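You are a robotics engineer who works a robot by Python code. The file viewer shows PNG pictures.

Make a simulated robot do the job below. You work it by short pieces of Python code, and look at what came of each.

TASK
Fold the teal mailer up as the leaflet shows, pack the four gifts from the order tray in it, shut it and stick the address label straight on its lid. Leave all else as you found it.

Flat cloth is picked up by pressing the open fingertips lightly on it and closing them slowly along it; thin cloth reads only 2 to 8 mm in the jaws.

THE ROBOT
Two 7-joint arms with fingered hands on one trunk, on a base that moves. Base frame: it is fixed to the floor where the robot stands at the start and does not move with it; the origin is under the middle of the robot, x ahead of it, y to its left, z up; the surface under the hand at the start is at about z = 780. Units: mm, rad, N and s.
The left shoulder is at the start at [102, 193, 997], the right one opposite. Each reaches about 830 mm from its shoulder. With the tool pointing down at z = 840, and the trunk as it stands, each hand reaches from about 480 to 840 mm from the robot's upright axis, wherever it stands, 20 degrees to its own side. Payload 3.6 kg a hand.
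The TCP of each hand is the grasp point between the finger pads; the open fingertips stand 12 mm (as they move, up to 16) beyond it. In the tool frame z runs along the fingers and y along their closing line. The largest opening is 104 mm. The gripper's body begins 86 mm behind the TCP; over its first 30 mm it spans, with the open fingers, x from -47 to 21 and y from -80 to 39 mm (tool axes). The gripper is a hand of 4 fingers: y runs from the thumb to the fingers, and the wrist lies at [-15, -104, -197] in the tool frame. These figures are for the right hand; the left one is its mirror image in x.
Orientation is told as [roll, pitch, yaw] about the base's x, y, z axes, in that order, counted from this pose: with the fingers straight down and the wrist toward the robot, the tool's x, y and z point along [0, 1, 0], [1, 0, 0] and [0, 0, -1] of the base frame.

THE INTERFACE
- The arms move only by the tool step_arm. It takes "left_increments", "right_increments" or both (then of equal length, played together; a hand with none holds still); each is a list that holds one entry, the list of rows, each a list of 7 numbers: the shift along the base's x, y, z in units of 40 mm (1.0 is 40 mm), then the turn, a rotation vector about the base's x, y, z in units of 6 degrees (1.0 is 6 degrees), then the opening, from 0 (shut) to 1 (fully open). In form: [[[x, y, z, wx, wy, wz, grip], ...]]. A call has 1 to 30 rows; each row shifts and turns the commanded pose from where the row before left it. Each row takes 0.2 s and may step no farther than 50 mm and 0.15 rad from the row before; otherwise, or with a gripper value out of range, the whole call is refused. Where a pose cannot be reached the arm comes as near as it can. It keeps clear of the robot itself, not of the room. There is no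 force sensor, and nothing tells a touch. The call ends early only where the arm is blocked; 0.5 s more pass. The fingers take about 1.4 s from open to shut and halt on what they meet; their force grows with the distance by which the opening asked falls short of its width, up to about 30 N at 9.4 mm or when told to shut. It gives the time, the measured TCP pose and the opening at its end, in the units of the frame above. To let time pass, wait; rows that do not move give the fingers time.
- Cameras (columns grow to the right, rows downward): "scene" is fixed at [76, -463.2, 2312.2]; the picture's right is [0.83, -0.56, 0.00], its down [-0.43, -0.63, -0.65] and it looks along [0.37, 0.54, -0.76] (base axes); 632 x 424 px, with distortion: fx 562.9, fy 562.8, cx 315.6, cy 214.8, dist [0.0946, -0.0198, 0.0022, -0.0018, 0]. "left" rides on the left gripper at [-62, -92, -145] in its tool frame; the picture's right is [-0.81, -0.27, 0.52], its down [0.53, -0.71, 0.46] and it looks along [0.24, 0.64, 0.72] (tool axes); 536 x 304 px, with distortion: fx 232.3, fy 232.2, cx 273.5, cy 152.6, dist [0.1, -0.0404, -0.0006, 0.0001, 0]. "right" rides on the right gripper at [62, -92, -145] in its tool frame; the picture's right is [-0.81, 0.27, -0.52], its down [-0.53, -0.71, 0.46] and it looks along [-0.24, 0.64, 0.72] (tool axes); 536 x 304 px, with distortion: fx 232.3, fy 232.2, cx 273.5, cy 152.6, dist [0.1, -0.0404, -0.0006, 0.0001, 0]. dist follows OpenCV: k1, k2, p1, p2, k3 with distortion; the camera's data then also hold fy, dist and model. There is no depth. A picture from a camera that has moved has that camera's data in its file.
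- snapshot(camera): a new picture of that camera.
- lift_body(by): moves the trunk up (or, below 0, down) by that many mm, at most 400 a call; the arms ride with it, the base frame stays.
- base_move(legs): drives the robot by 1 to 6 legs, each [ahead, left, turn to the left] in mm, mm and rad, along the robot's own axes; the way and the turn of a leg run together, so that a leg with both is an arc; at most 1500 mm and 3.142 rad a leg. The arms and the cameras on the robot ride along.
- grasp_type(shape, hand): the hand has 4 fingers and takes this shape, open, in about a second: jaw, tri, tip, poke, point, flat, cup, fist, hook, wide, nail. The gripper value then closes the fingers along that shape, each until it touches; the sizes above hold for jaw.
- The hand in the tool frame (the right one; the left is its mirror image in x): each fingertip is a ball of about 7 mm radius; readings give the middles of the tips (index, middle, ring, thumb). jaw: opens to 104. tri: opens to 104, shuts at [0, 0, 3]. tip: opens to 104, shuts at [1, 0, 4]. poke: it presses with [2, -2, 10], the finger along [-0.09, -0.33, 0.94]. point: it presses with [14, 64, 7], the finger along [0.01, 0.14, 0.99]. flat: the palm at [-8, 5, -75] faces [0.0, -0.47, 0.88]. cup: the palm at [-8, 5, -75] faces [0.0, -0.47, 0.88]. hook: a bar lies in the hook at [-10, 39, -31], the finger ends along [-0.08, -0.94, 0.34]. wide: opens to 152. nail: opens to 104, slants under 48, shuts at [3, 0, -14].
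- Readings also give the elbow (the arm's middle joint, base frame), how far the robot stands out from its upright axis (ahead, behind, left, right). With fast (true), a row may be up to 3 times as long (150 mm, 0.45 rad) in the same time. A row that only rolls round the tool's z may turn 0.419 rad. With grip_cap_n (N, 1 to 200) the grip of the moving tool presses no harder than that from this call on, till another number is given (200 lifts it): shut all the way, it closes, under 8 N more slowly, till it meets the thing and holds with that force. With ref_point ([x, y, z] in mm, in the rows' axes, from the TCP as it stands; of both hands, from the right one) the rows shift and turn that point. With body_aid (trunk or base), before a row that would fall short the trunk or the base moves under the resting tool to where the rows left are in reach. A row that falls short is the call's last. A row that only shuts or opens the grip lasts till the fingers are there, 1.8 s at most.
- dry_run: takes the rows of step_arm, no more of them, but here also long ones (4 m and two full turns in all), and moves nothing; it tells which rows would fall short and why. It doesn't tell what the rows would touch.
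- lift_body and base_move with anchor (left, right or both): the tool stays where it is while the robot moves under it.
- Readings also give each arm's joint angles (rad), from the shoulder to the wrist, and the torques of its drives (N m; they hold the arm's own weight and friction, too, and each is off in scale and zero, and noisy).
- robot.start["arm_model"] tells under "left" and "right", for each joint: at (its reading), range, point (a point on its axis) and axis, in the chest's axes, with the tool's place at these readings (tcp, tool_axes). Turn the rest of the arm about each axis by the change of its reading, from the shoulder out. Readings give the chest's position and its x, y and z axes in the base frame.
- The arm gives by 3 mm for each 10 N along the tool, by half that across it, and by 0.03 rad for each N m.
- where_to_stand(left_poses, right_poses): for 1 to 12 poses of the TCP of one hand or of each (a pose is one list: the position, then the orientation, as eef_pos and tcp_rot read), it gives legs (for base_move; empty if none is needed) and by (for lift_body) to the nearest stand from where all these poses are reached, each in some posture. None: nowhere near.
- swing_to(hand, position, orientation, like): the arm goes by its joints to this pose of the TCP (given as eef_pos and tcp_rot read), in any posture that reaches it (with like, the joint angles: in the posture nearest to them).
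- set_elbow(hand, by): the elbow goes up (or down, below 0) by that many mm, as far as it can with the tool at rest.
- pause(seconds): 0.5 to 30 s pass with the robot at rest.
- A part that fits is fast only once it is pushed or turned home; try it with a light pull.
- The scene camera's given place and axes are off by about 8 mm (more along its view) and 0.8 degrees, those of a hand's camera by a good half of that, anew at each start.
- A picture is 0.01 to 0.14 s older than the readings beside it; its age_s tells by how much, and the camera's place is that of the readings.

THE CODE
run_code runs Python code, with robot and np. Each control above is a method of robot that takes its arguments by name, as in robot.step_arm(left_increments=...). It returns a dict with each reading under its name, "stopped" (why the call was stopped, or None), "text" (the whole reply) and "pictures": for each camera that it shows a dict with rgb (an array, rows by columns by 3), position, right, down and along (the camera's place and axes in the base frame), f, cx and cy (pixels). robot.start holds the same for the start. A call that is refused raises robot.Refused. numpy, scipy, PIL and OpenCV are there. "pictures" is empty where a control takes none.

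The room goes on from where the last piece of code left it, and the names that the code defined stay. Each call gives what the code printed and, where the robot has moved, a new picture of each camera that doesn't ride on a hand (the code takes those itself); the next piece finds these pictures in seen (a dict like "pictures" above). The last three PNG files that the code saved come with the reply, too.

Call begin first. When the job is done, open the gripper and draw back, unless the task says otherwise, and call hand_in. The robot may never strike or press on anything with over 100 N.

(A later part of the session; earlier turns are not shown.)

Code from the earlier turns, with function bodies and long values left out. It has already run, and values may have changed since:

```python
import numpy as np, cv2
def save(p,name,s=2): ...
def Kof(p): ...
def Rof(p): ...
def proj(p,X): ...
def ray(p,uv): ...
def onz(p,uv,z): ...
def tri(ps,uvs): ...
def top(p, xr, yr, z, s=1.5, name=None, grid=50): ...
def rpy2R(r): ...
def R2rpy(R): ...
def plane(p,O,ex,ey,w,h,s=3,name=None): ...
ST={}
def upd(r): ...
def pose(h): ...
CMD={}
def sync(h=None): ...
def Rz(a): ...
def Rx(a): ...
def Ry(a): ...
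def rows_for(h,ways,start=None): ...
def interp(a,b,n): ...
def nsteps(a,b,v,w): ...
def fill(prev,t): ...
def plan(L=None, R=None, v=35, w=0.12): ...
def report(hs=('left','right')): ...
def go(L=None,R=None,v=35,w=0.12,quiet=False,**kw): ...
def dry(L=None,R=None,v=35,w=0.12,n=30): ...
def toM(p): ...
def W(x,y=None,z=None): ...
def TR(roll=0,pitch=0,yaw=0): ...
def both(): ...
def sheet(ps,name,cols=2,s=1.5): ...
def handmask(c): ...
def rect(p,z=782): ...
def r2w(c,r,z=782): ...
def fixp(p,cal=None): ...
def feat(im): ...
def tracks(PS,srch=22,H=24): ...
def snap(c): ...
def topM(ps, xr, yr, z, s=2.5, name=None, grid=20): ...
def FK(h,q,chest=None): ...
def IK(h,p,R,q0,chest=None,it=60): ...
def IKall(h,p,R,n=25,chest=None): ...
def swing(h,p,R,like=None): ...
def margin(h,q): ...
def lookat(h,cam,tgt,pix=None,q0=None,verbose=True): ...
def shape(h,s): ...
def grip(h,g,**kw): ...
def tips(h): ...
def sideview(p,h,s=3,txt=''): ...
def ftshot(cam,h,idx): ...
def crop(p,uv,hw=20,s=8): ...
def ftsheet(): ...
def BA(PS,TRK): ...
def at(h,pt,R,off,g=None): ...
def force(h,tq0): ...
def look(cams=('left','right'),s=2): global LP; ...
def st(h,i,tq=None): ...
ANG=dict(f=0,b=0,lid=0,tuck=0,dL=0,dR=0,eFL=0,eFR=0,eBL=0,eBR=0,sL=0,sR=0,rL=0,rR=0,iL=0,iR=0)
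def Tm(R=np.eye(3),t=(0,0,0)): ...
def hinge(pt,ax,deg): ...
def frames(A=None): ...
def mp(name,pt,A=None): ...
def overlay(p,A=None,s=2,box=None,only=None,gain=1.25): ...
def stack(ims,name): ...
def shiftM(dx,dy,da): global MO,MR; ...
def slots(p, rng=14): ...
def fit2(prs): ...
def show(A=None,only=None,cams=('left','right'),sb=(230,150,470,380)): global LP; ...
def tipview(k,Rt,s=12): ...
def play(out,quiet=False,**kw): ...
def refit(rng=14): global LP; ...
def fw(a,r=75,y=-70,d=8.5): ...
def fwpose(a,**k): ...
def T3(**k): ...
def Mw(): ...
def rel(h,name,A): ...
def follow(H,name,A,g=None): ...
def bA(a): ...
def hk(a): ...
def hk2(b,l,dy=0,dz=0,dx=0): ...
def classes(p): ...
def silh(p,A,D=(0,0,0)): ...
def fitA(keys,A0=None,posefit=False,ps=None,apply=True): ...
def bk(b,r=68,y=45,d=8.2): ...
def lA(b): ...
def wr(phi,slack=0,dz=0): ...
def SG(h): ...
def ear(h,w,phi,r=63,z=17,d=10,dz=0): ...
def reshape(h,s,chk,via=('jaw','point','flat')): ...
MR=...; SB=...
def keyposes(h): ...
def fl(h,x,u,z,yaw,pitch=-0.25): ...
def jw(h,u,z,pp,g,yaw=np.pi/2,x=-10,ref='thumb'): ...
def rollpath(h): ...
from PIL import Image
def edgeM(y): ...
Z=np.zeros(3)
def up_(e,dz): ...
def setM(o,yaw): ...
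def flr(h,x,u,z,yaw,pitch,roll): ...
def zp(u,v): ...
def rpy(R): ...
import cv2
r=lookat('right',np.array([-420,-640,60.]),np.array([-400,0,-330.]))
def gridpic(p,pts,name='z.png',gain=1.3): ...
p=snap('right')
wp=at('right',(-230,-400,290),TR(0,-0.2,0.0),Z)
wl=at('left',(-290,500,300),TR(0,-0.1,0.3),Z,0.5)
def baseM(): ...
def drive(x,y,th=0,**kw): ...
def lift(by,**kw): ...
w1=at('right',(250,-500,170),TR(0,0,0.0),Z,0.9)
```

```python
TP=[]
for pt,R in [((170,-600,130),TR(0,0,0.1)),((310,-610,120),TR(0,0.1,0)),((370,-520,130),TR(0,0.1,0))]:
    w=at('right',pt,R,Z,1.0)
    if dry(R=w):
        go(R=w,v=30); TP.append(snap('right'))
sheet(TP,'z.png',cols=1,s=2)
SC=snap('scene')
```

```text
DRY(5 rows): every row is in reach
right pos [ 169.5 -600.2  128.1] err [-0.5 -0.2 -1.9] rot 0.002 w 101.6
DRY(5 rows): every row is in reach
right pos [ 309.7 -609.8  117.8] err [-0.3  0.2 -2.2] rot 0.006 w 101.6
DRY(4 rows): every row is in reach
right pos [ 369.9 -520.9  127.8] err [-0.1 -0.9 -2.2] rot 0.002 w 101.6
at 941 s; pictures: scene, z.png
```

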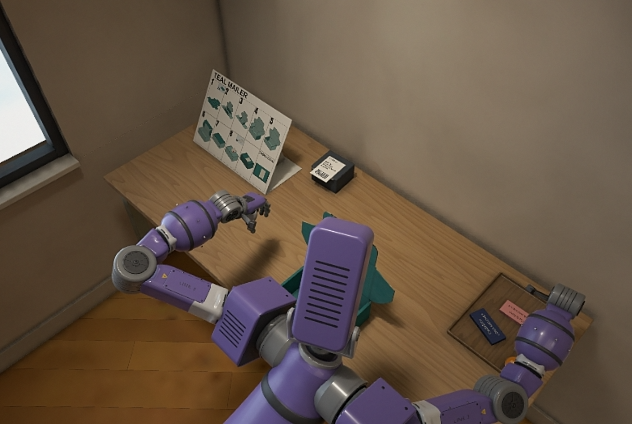

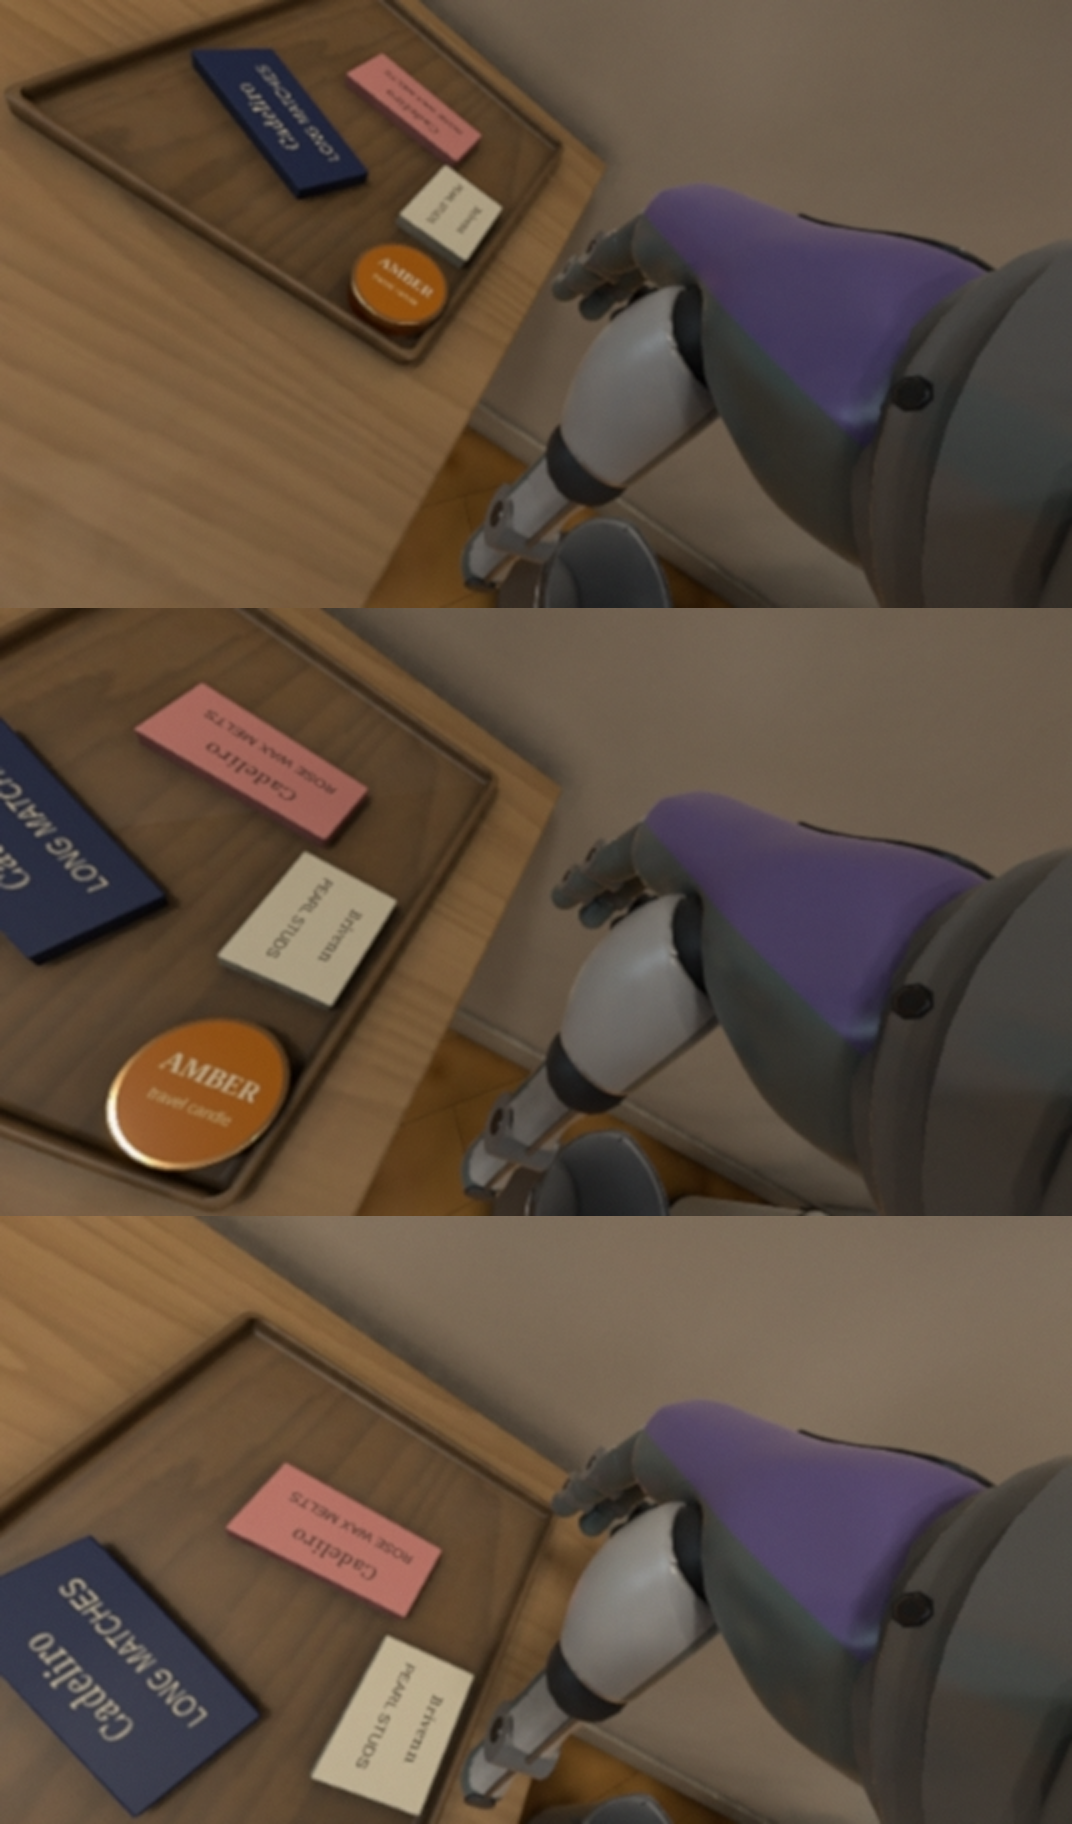

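```python
def T(ps,pts):
    P=[];U=[]
    for i,q in enumerate(pts):
        if q is None: continue
        P.append(ps[i]); U.append((q[0]/2-0.25,(q[1]-608*i)/2-0.25))
    r=tri(P,U)
    X=r[0] if isinstance(r,tuple) else r
    return toM(X)
D={'navy':[[(273,49),None,(91,1537)],[(367,174),(166,893),(258,1715)],[(298,190),(30,958),(135,1815)]],
'pink':[[(347,72),(135,728),(226,1527)],[(383,54),(202,683),(285,1463)],[(481,139),(367,789),(442,1550)],[(458,158),(327,837),(406,1617)]],
'cream':[[(399,211),(219,955),(312,1777)],[(446,166),(304,852),(387,1636)],[(502,210),(397,902),(474,1674)],[(462,259),(331,1005),(418,1815)]],
'tin':[[(399,284),(198,1094),None],[(408,279),(210,1077),None]],
'tray':[[(560,147),(495,778),(556,1515)],[(410,355),(232,1203),None]]}
GC={}
for k,v in D.items():
    c=np.array([T(TP,q) for q in v]); GC[k]=c; print(k,c.round(1).tolist())
topM(TP,(180,470),(-580,-310),781+20,s=2,name='z.png')
```

```text
navy [[343.2, -351.3, 20.8], [307.2, -451.7, 17.1], [260.6, -435.3, 16.9]]
pink [[373.8, -387.3, 20.2], [421.0, -386.3, 19.4], [425.8, -485.5, 15.0], [375.6, -486.9, 22.9]]
cream [[292.8, -486.6, 22.0], [362.2, -483.5, 19.9], [366.6, -538.8, 16.9], [295.4, -540.3, 19.7]]
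tin [[239.7, -519.3, 28.7], [246.5, -520.1, 29.2]]
tray [[500.5, -546.4, 15.8], [211.1, -552.7, 15.7]]
at 941 s; pictures: z.png
```

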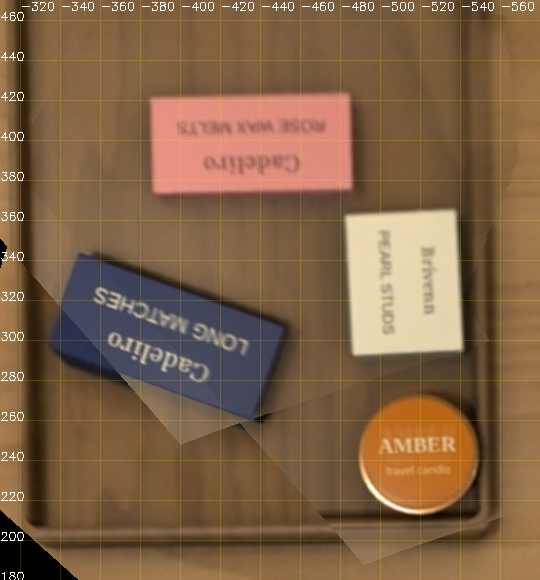

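```python
def settle(h,w,n=2,tol=0.8,zonly=False):
    """closed-loop trim of the static arm error"""
    tgt=w[0].copy()
    for i in range(n):
        e=np.array(ST[h+'_eef_pos'])-tgt
        if np.linalg.norm(e)<tol: break
        go(**{h[0].upper():(CMD[h][0]-e,w[1],w[2])},v=5,quiet=True)
    return toM(np.array(ST[h+'_eef_pos']))
h='right'
OFF=np.array([-4,0,0.])
Rn=TR(0,0,-0.34)
go(R=at(h,(302,-393,70),Rn,OFF,0.7),v=25)
print(ST['right_joint angles'])
def carry(x,y,z):
    return [at(h,(150,-380,135),TR(0,0,0),OFF),at(h,(10,-250,125),TR(0,0,0.1),OFF),at(h,(0,-100,125),TR(0,0,0.1),OFF),at(h,(x,y,120),TR(),OFF),at(h,(x,y,z),TR(),OFF)]
print(dry(R=[at(h,(302,-393,16),Rn,OFF),at(h,(302,-393,135),Rn,OFF)]+carry(2,33,15),v=48,w=0.14))
p=snap('right'); save(p,'z.png')
```

```text
right pos [ 302.6 -389.4   70.3] err [-0.7 -0.1  0.3] rot 0.005 w 74.2
[1.573, 0.485, -0.808, 1.562, 0.45, -1.632, 0.967]
DRY(23 rows): right hand would fall short: row 12, 13 (row 12: joint 4 at its end (1 is at the shoulder); short by 19.0 mm and 0.017 rad; the last pose is in reach with the trunk moved by 50.0 mm; with body_aid the robot looks for a place from which the rows are in reach)
False
at 943 s; pictures: scene, z.png
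```

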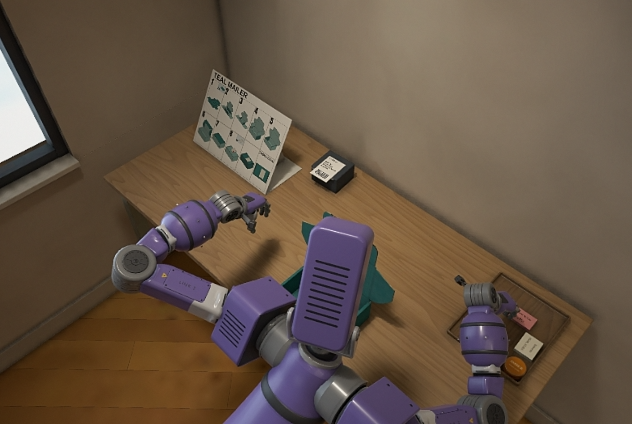

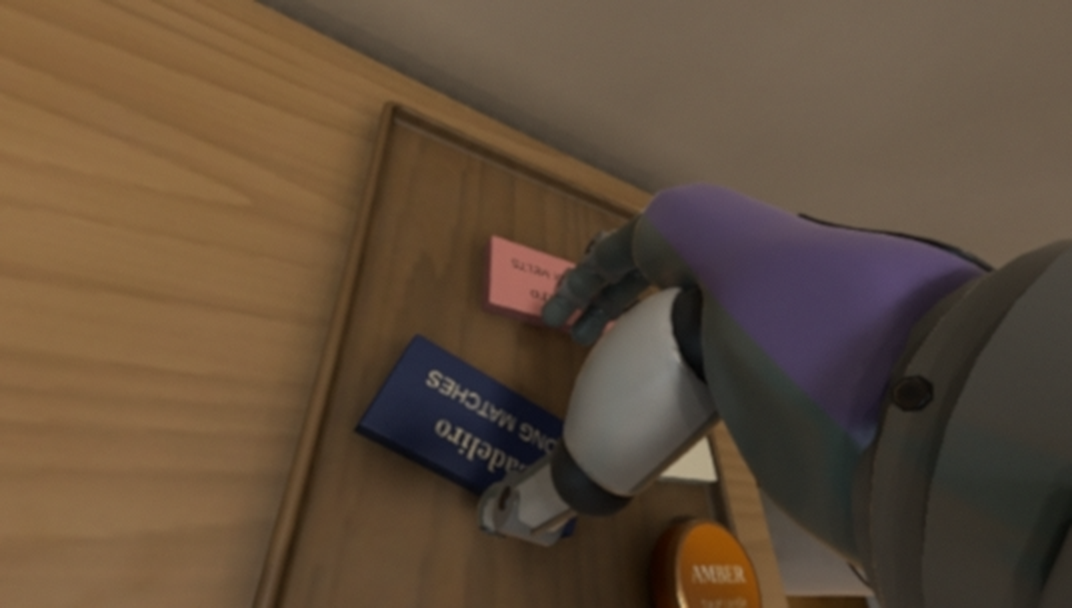

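```python
go(R=at(h,(302,-393,28),Rn,OFF,0.66),v=12); print(settle(h,at(h,(302,-393,28),Rn,OFF,0.66)))
go(R=(CMD[h][0]-np.array([0,0,11.5]),Rn,0.66),v=4); print(tips(h).round(1))
a=snap('right')
grip(h,0.0,grip_cap_n=14); print(ST['right_width'],tips(h).round(1))
b=snap('right')
go(R=(CMD[h][0]+np.array([0,0,30]),Rn,0.0),v=6); print(ST['right_width'])
c=snap('right'); sheet([a,b,c],'z.png',cols=1,s=1.5)
```

```text
right pos [ 304.8 -390.2   28.2] err [ 1.5 -1.   0.2] rot 0.005 w 69.6
[ 302.14 -389.77   26.5 ]
right pos [ 304. -390.   18.] err [ 2.2 -0.2  1.7] rot 0.003 w 69.5
[[ 345.1 -397.9   13.8]
 [ 338.9 -413.9   13.9]
 [ 334.6 -429.5   17.5]
 [ 264.  -376.7   15.4]]
49.6 [[ 337.5 -395.5   13.9]
 [ 327.7 -410.3   14.2]
 [ 322.5 -425.9   18.1]
 [ 272.1 -379.3   15.1]]
right pos [ 302.9 -389.8   45.4] err [ 1.1 -0.  -0.9] rot 0.005 w 42.2
42.2
at 949 s; pictures: scene, z.png
```

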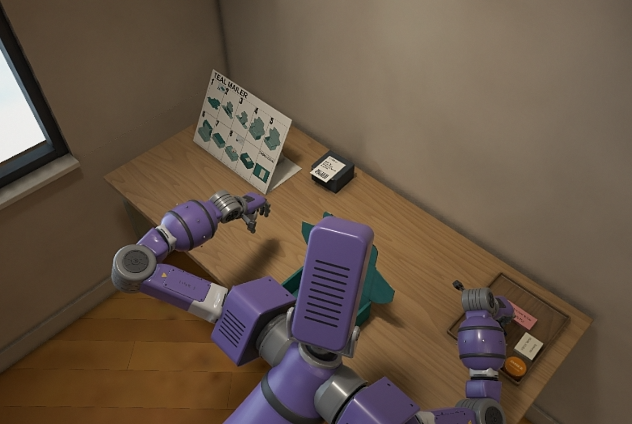

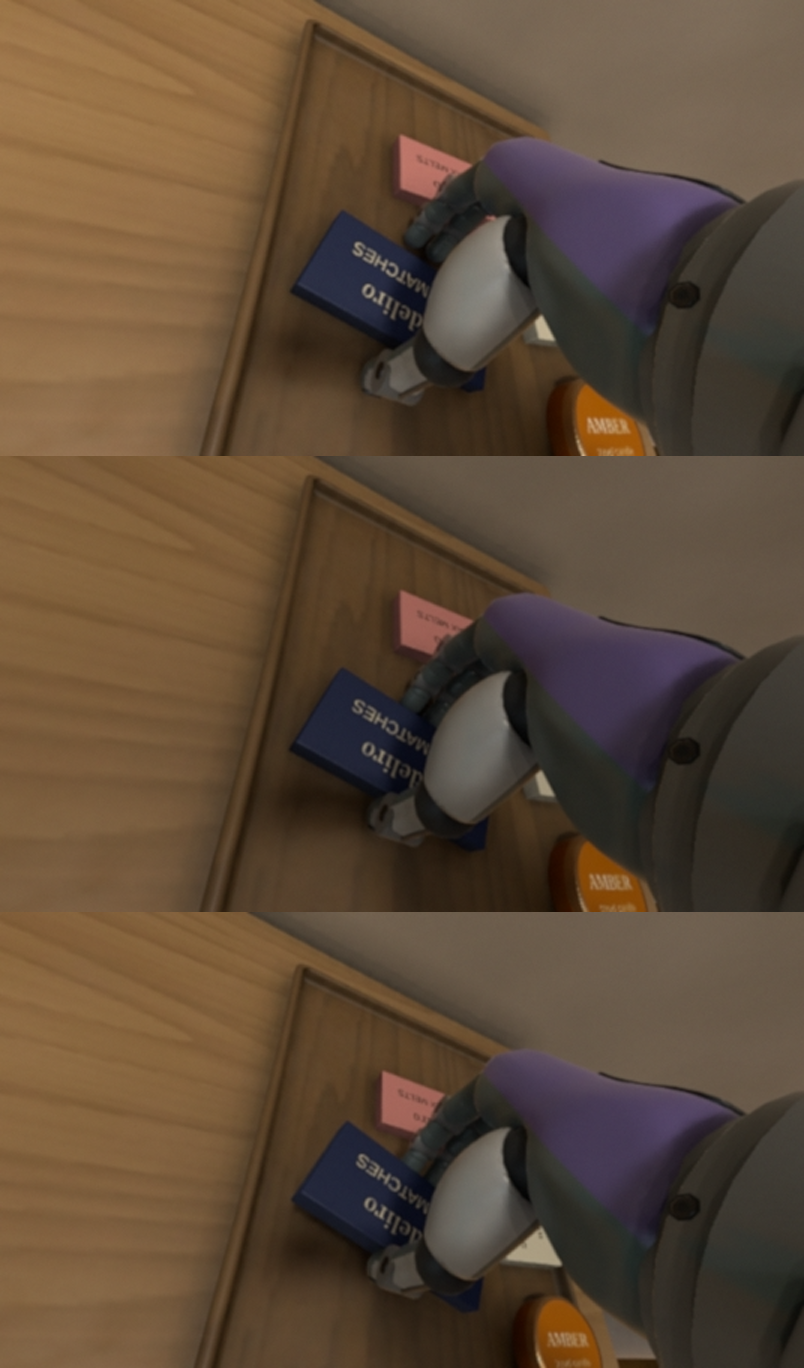

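```python
print(np.array(ST['right_fingertips']))
go(R=at(h,(280,-393,125),Rn,OFF,0.0),v=18)
drive(-430,-219)
C=carry(2,33,15)
print(dry(R=C,v=48,w=0.14))
go(R=C[:4],v=22,w=0.08); print(ST['right_width'],np.array(ST['right_fingertips']))
show(ANG,sb=SB)
```

```text
[[  5.   26.8   3.7]
 [-11.5  27.3   3.4]
 [-28.5  26.6   0.3]
 [  0.3 -32.2   3.3]]
right pos [ 282.9 -390.1  125.6] err [ 1.6 -0.9  0.6] rot 0.005 w 42.2
drive None (array([-430.04, -220.74]), np.float64(0.0010499260494661322)) [687.0, 280.0, 540.0, 406.0]
DRY(17 rows): every row is in reach
True
right pos [  0.8  37.5 119.6] err [-1.2  0.5 -0.4] rot 0.004 w 42.2
42.2 [[  5.6  27.5   4.5]
 [-10.6  27.2   3.9]
 [-28.5  26.6   0.3]
 [  1.7 -31.8   2.8]]
at 958 s; pictures: scene, hands.png, sc.png
```

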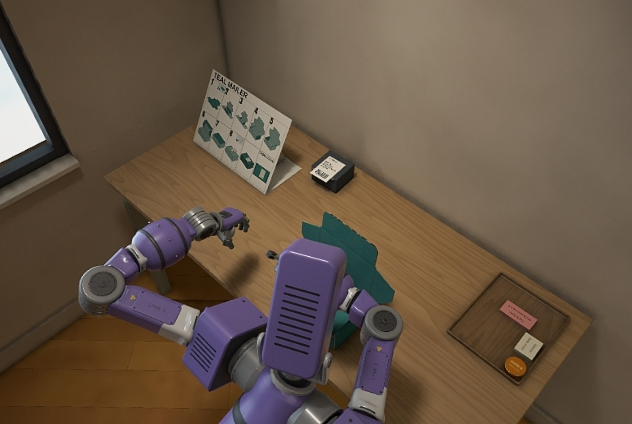

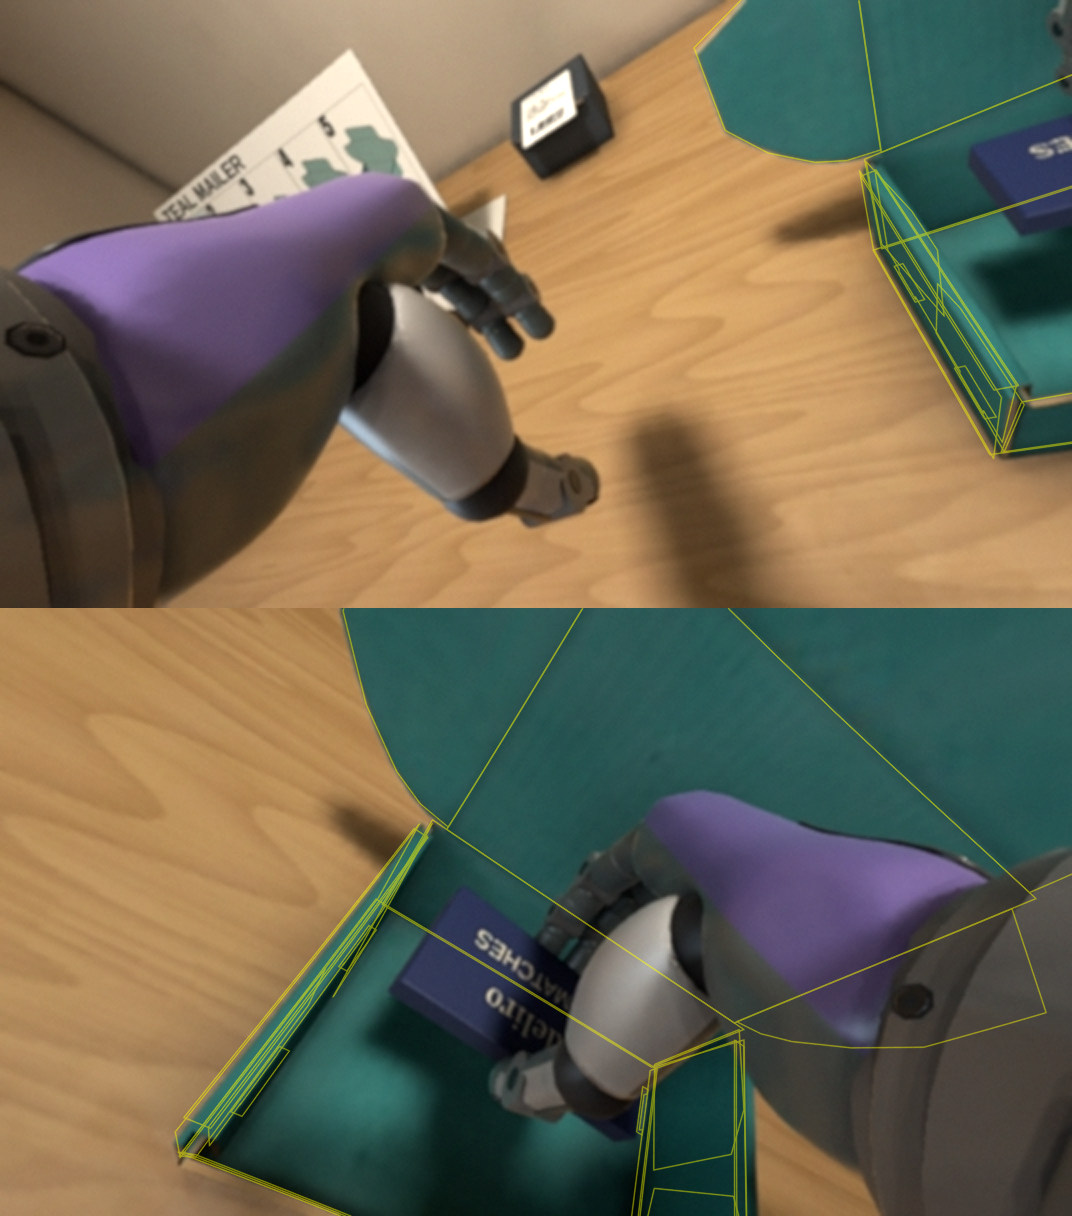

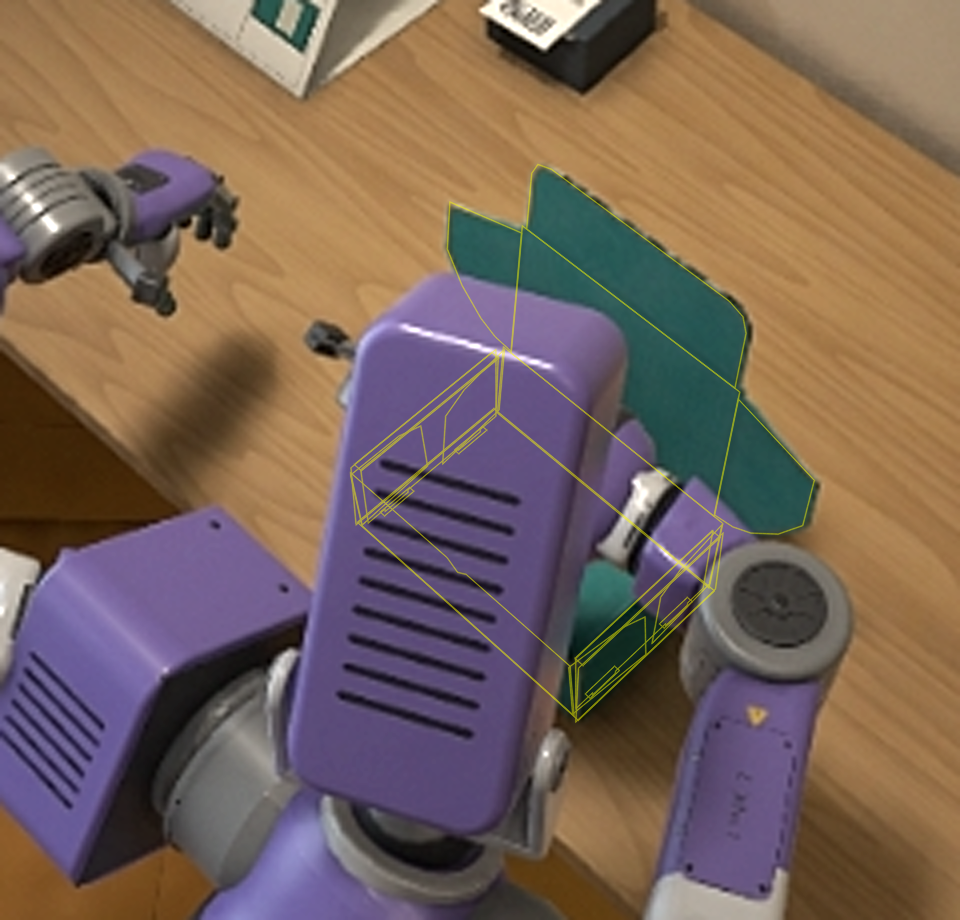

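```python
print(toM(np.array(ST['right_elbow'])), T3(l=(970,147),r=(464,886)), T3(l=(1024,207),r=(392,983)), T3(l=(1021,234),r=(393,997)))
go(R=at(h,(5,32,35),TR(),OFF,0.0),v=15); print(settle(h,at(h,(5,32,35),TR(),OFF,0.0),n=1), toM(np.array(ST['right_elbow'])))
go(R=(CMD[h][0]-np.array([0,0,18.5]),TR(),0.0),v=3); print(tips(h).round(1))
grip(h,0.58); print(tips(h).round(1))
go(R=at(h,(3,28,125),TR(),OFF,0.58),v=18)
show(ANG,sb=SB)
```

```text
Traceback (most recent call last):
  File "code127", line 1, in <module>
    print(toM(np.array(ST['right_elbow'])), T3(l=(970,147),r=(464,886)), T3(l=(1024,207),r=(392,983)), T3(l=(1021,234),r=(393,997)))
                                            ~~^^^^^^^^^^^^^^^^^^^^^^^^^
  File "code39", line 8, in T3
    X,e=tri([LP[{'l':'left','r':'right','s':'scene'}[c]] for c in k],[px({'l':'left','r':'right','s':'scene'}[c],*k[c]) for c in k]); print(toM(X),np.array(e)); return toM(X)
                                                                      ~~^^^^^^^^^^^^^^^^^^^^^^^^^^^^^^^^^^^^^^^^^^^^^^^
TypeError: 'tuple' object is not callable
at 958 s; pictures: none, as the robot has not moved
```

```python
def px(c,u,v):
    if c=='left': return (u/2-0.25,v/2-0.25)
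    if c=='right': return (u/2-0.25,(v-608)/2-0.25)
    return (SB[0]+u/4-0.375,SB[1]+v/4-0.375)
print(toM(np.array(ST['right_elbow']))); T3(l=(970,147),r=(464,886)); T3(l=(1024,207),r=(392,983)); T3(l=(1021,234),r=(393,997))
go(R=at(h,(5,32,35),TR(),OFF,0.0),v=15); print(settle(h,at(h,(5,32,35),TR(),OFF,0.0),n=1), toM(np.array(ST['right_elbow'])))
go(R=(CMD[h][0]-np.array([0,0,18.0]),TR(),0.0),v=3); print(tips(h).round(1))
grip(h,0.58); print(tips(h).round(1))
go(R=at(h,(3,28,125),TR(),OFF,0.58),v=18)
show(ANG,sb=SB)
```

```text
[ -73.05 -263.69  293.9 ]
[ 28.05  86.83 120.47] [0.24 0.24]
[-31.68  93.52 140.54] [1.73 1.73]
[-22.41  88.61 110.62] [1.38 1.38]
right pos [ 3.  36.6 34.7] err [-2.   0.6 -0.3] rot 0.003 w 42.1
[ 5.84 35.23 34.3 ] [ -78.99 -268.54  245.3 ]
right pos [ 5.1 35.3 16.7] err [-1.8 -0.1 -0.6] rot 0.002 w 42.1
[[ 32.6  40.9  12.2]
 [ 31.7  24.   14.6]
 [ 31.8   8.1  16.8]
 [-27.1  35.9  13.3]]
[[ 41.6  41.3  12. ]
 [ 41.8  24.   11.9]
 [ 42.5   7.9  16. ]
 [-34.3  34.8  13.3]]
right pos [  2.9  31.1 125.7] err [-0.1 -0.9  0.7] rot 0.002 w 61.1
at 964 s; pictures: scene, hands.png, sc.png
```

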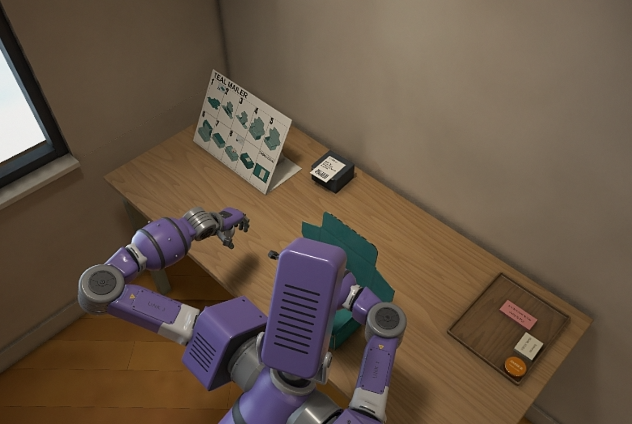

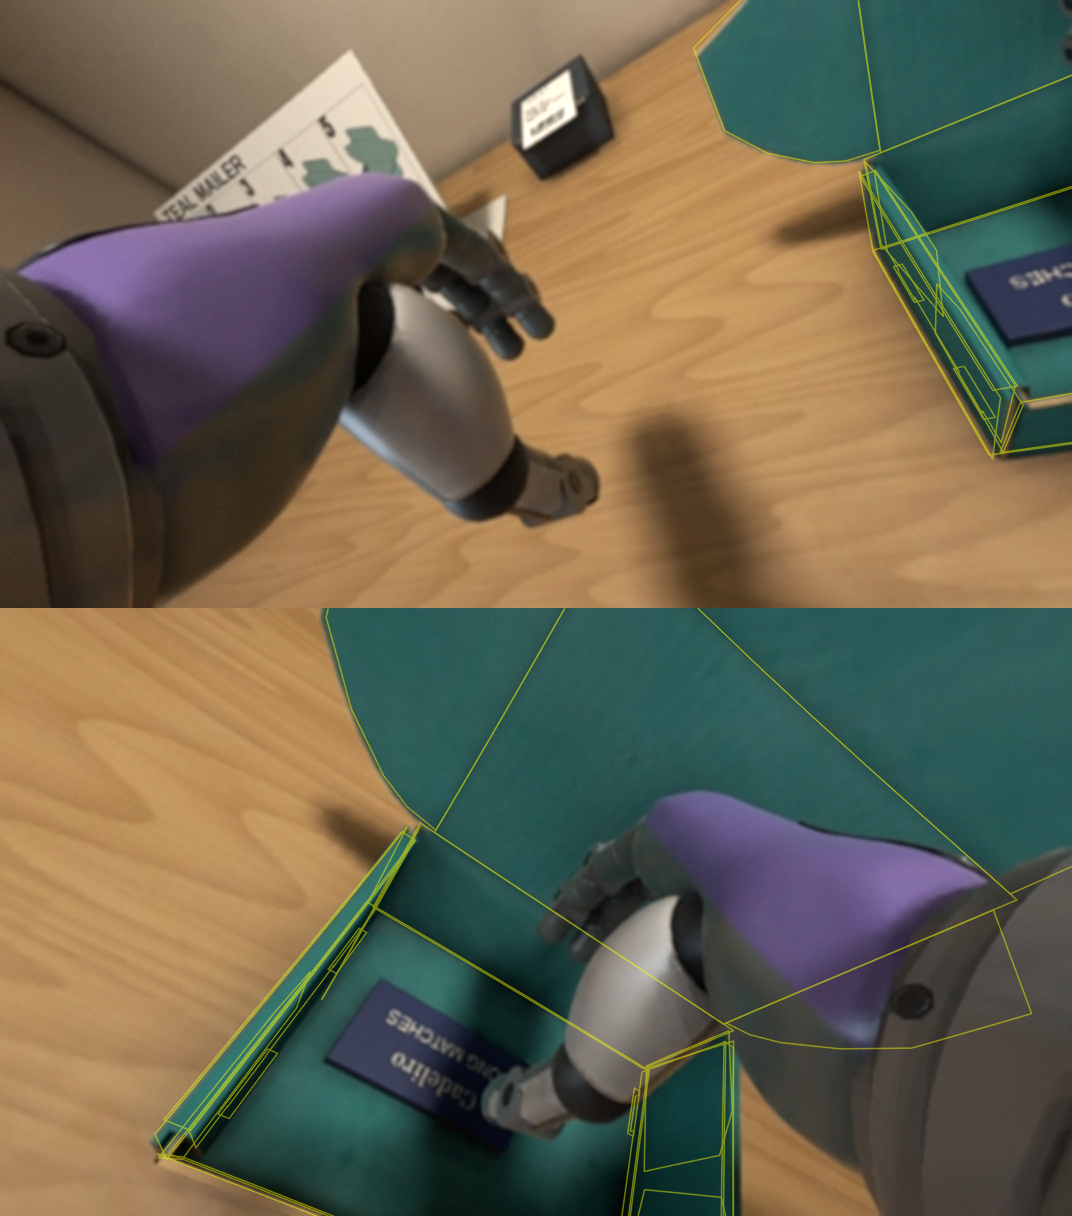

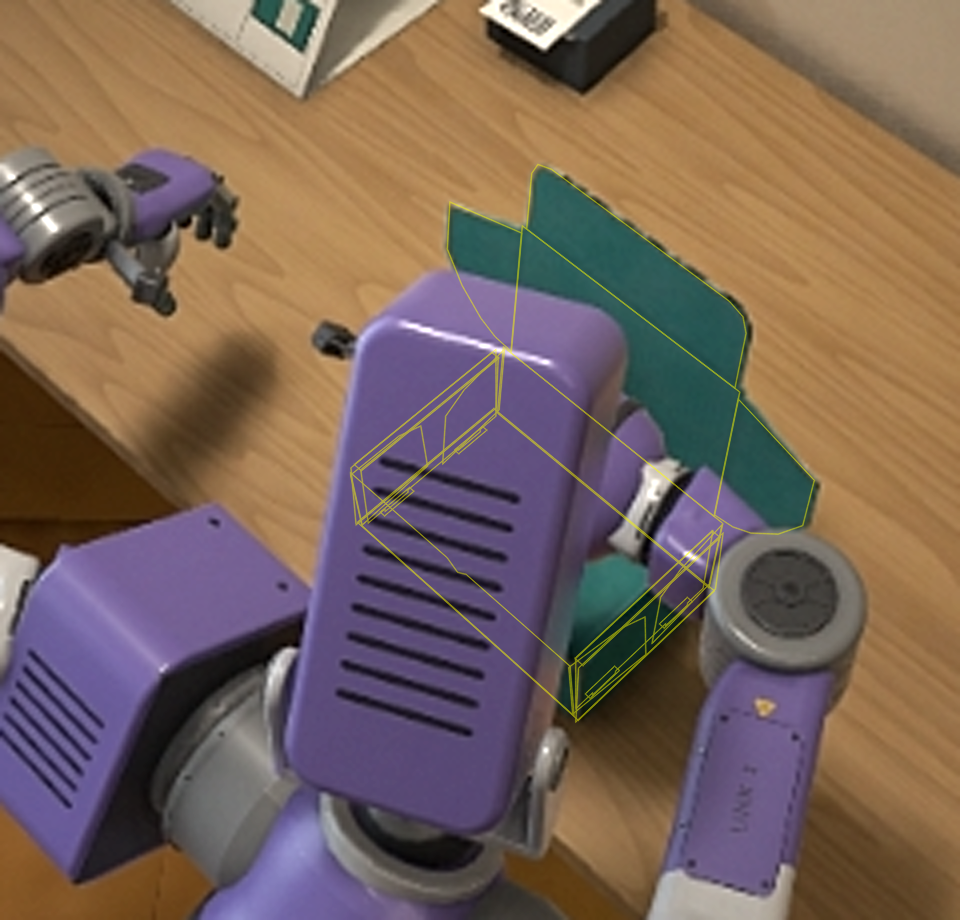

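```python
T3(l=(968,271),r=(381,979)); T3(l=(1006,338),r=(326,1056))
back=[at(h,(0,-100,125),TR(0,0,0.1),OFF,0.66),at(h,(10,-250,125),TR(0,0,0.1),OFF,0.66),at(h,(150,-380,135),TR(0,0,0),OFF,0.66),at(h,(250,-430,120),TR(0,0,0),OFF,0.66)]
go(R=back,v=30,grip_cap_n=14)
drive(-340,-219)
Rp=TR(0,0,0.02)
w=at(h,(398.5,-436.5,32),Rp,OFF,0.64)
print(dry(R=[at(h,(398.5,-436.5,80),Rp,OFF,0.64),w]))
go(R=[at(h,(398.5,-436.5,80),Rp,OFF,0.64),w],v=18); print(settle(h,w,n=1))
go(R=(CMD[h][0]-np.array([0,0,toM(np.array(ST['right_eef_pos']))[2]-17]),Rp,0.64),v=4); print(tips(h).round(1))
save(snap('right'),'z.png')
```

```text
[26.2  86.55 19.69] [0.38 0.38]
[-20.61  88.83  16.65] [0.16 0.16]
right pos [ 247.7 -426.4  118.2] err [-2.3 -0.4 -1.8] rot 0.009 w 70.2
drive None (array([-340.83, -218.91]), np.float64(0.006049926049466137)) [748.0, 280.0, 540.0, 448.0]
DRY(5 rows): every row is in reach
True
right pos [ 398.2 -433.6   30.3] err [-0.2 -1.1 -1.7] rot 0.002 w 67.9
[ 397.93 -430.91   31.6 ]
right pos [ 398.9 -432.    18.1] err [ 0.3 -0.6 -1. ] rot 0.002 w 67.9
[[ 440.1 -424.7   14.1]
 [ 439.4 -442.1   14.1]
 [ 440.8 -458.1   17.5]
 [ 357.5 -433.5   15.3]]
at 974 s; pictures: scene, z.png
```

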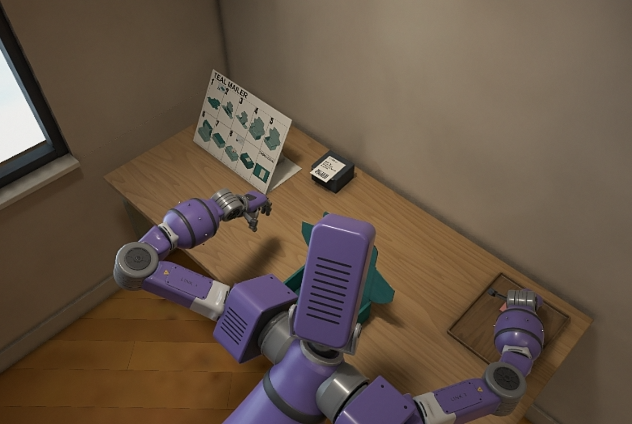

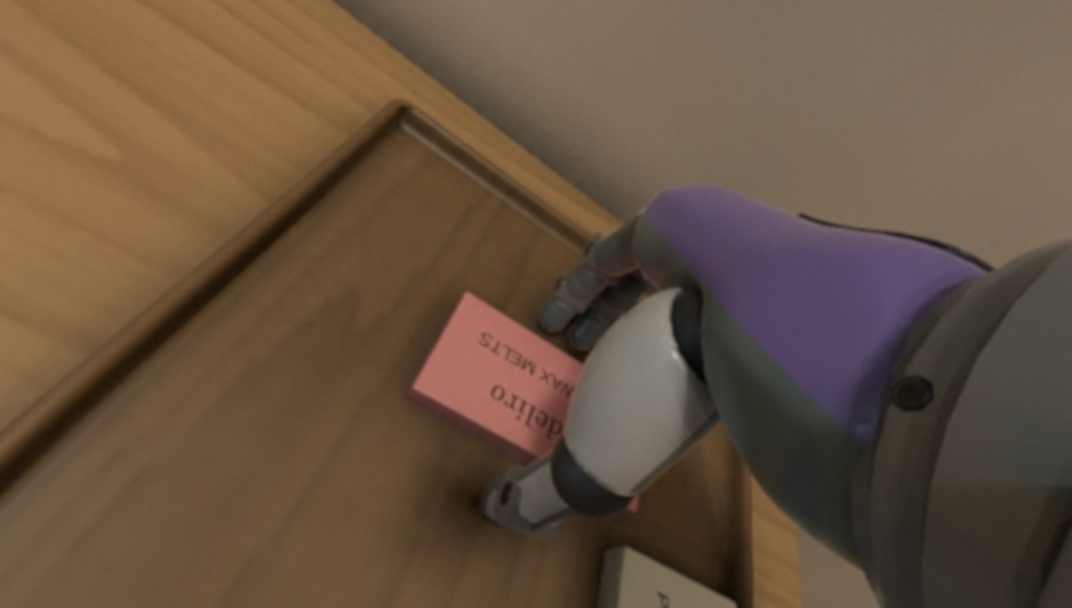

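```python
grip(h,0.0,grip_cap_n=14); print(ST['right_width'],tips(h).round(1))
go(R=(CMD[h][0]+np.array([0,0,30]),Rp,0.0),v=6); a=snap('right')
go(R=at(h,(330,-420,125),Rp,OFF,0.0),v=18)
drive(-430,-219)
C=carry(3,34,32)
go(R=C[:4],v=22,w=0.08); print(ST['right_width'],np.array(ST['right_fingertips']))
w=at(h,(3.5,34,48),TR(),OFF,0.0)
go(R=w,v=15); print(settle(h,w,n=1))
show(ANG,sb=SB)
```

```text
43.0 [[ 425.2 -425.3   14.4]
 [ 427.  -442.8   14.2]
 [ 427.1 -458.8   18.3]
 [ 367.7 -432.2   14.5]]
right pos [ 399.9 -432.3   48.4] err [ 1.3 -0.9 -0.7] rot 0.002 w 41.4
right pos [ 330.7 -417.7  122.9] err [ 0.8 -1.7 -2.1] rot 0.001 w 40.4
drive None (array([-428.15, -221.01]), np.float64(0.002049926049466133)) [732.0, 280.0, 540.0, 451.0]
right pos [  3.1  38.2 120.8] err [0.1 0.2 0.8] rot 0.007 w 40.2
40.2 [[  6.   27.    3.8]
 [-11.   27.6   3.1]
 [-27.   26.6   0.3]
 [  0.4 -30.8   2.7]]
right pos [ 4.1 36.6 47.9] err [ 0.6 -1.4 -0.1] rot 0.002 w 40.2
[ 3.05 39.75 48.2 ]
at 989 s; pictures: scene, hands.png, sc.png
```

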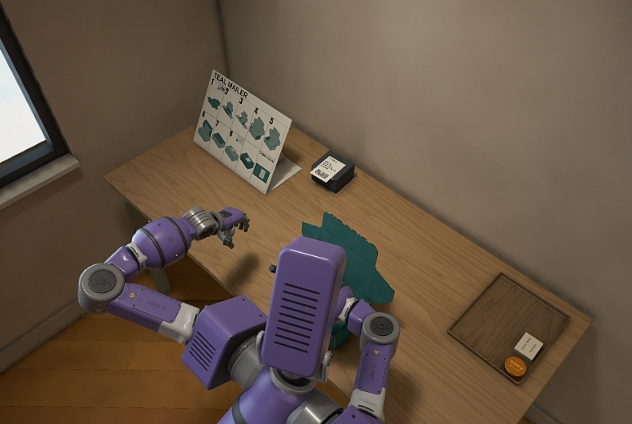

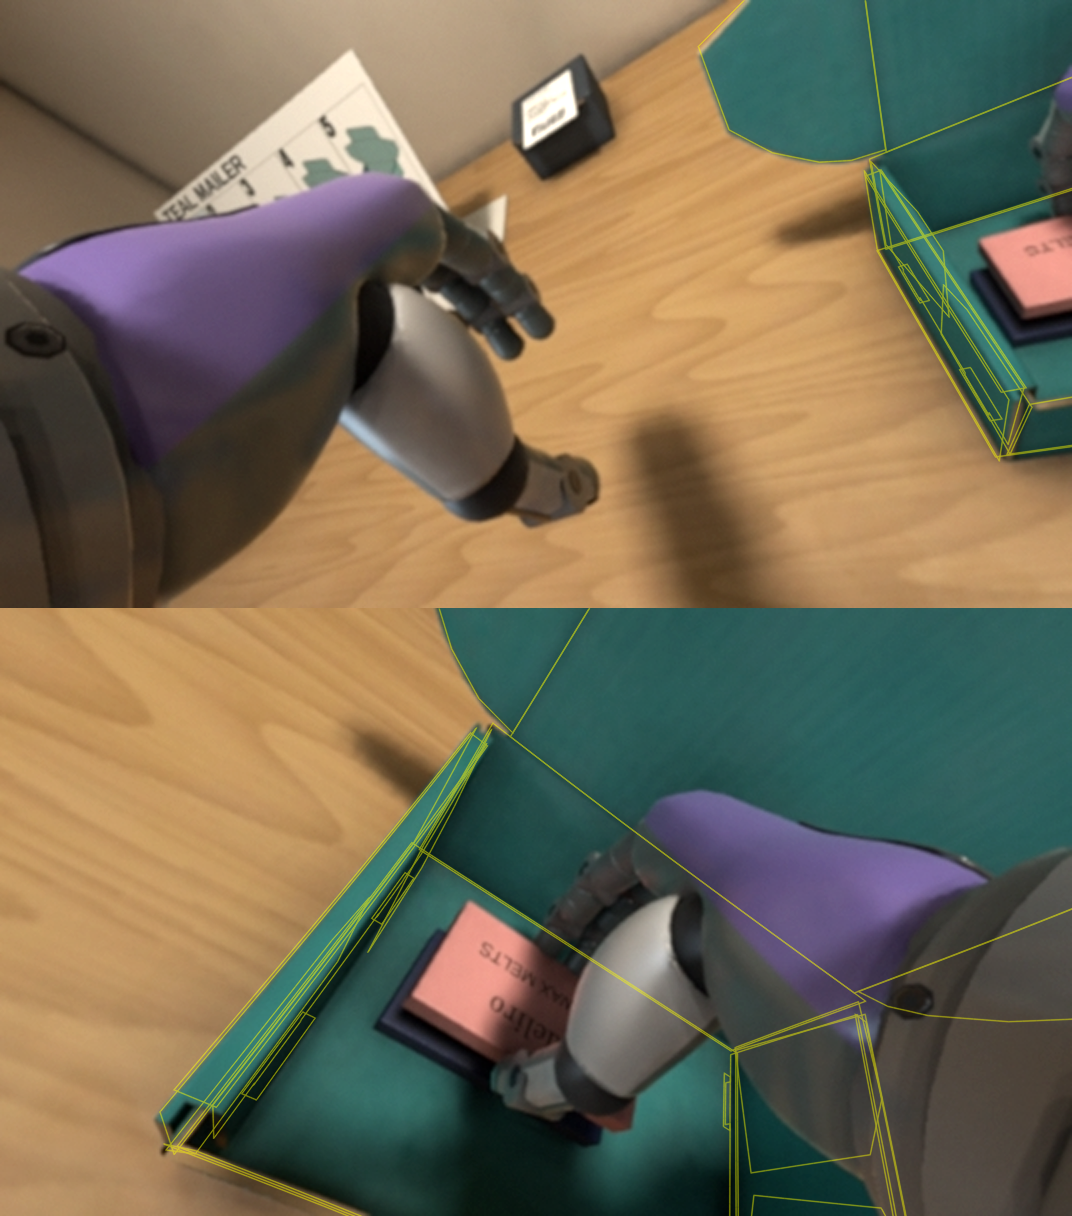

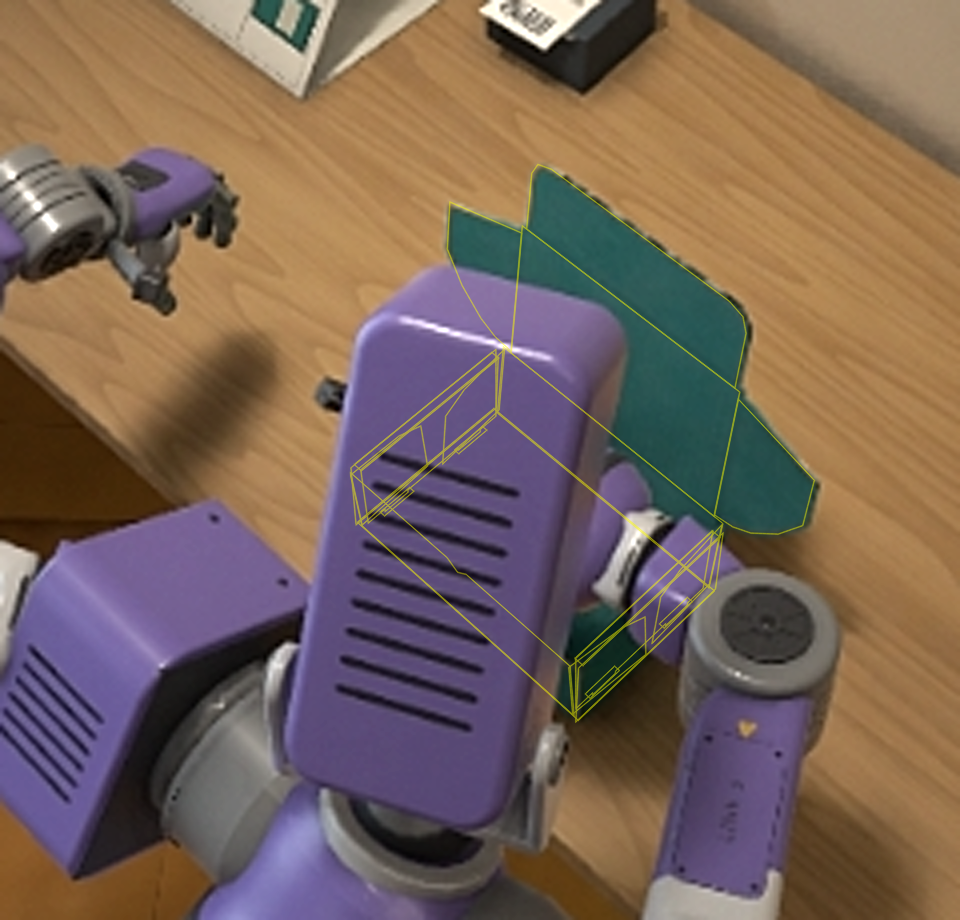

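```python
go(R=(CMD[h][0]-np.array([0,0,16.5]),TR(),0.0),v=3); print(tips(h).round(1))
grip(h,0.56)
go(R=at(h,(3,30,125),TR(),OFF,0.56),v=18)
a=snap('right')
back=[at(h,(0,-100,125),TR(0,0,0.1),OFF,0.72),at(h,(10,-250,125),TR(0,0,0.1),OFF,0.72),at(h,(150,-420,135),TR(0,0,0),OFF,0.72),at(h,(225,-519,100),TR(0,0,0),OFF,0.72)]
go(R=back,v=30)
b=snap('right')
OT=np.array([-2.5,0,0])
w=at(h,(240,-519,50),TR(),OT,0.72)
go(R=w,v=15); print(settle(h,w,n=1))
c=snap('right'); sheet([a,b,c],'z.png',cols=1,s=2)
```

```text
right pos [ 2.3 39.6 30.9] err [-0.6  0.2 -0.7] rot 0.004 w 40.2
[[ 29.3  45.6  27. ]
 [ 29.9  28.6  27.7]
 [ 28.9  12.6  30.5]
 [-28.5  40.   28.3]]
right pos [  2.4  34.8 125.3] err [-0.6  0.8  0.3] rot 0.002 w 57.8
right pos [ 224.8 -516.   100.2] err [-0.2 -1.   0.2] rot 0.004 w 76.4
right pos [ 240.  -516.9   49.1] err [ 0.  -0.4 -0.9] rot 0.004 w 76.4
[ 240.59 -516.52   50.9 ]
at 1000 s; pictures: scene, z.png
```

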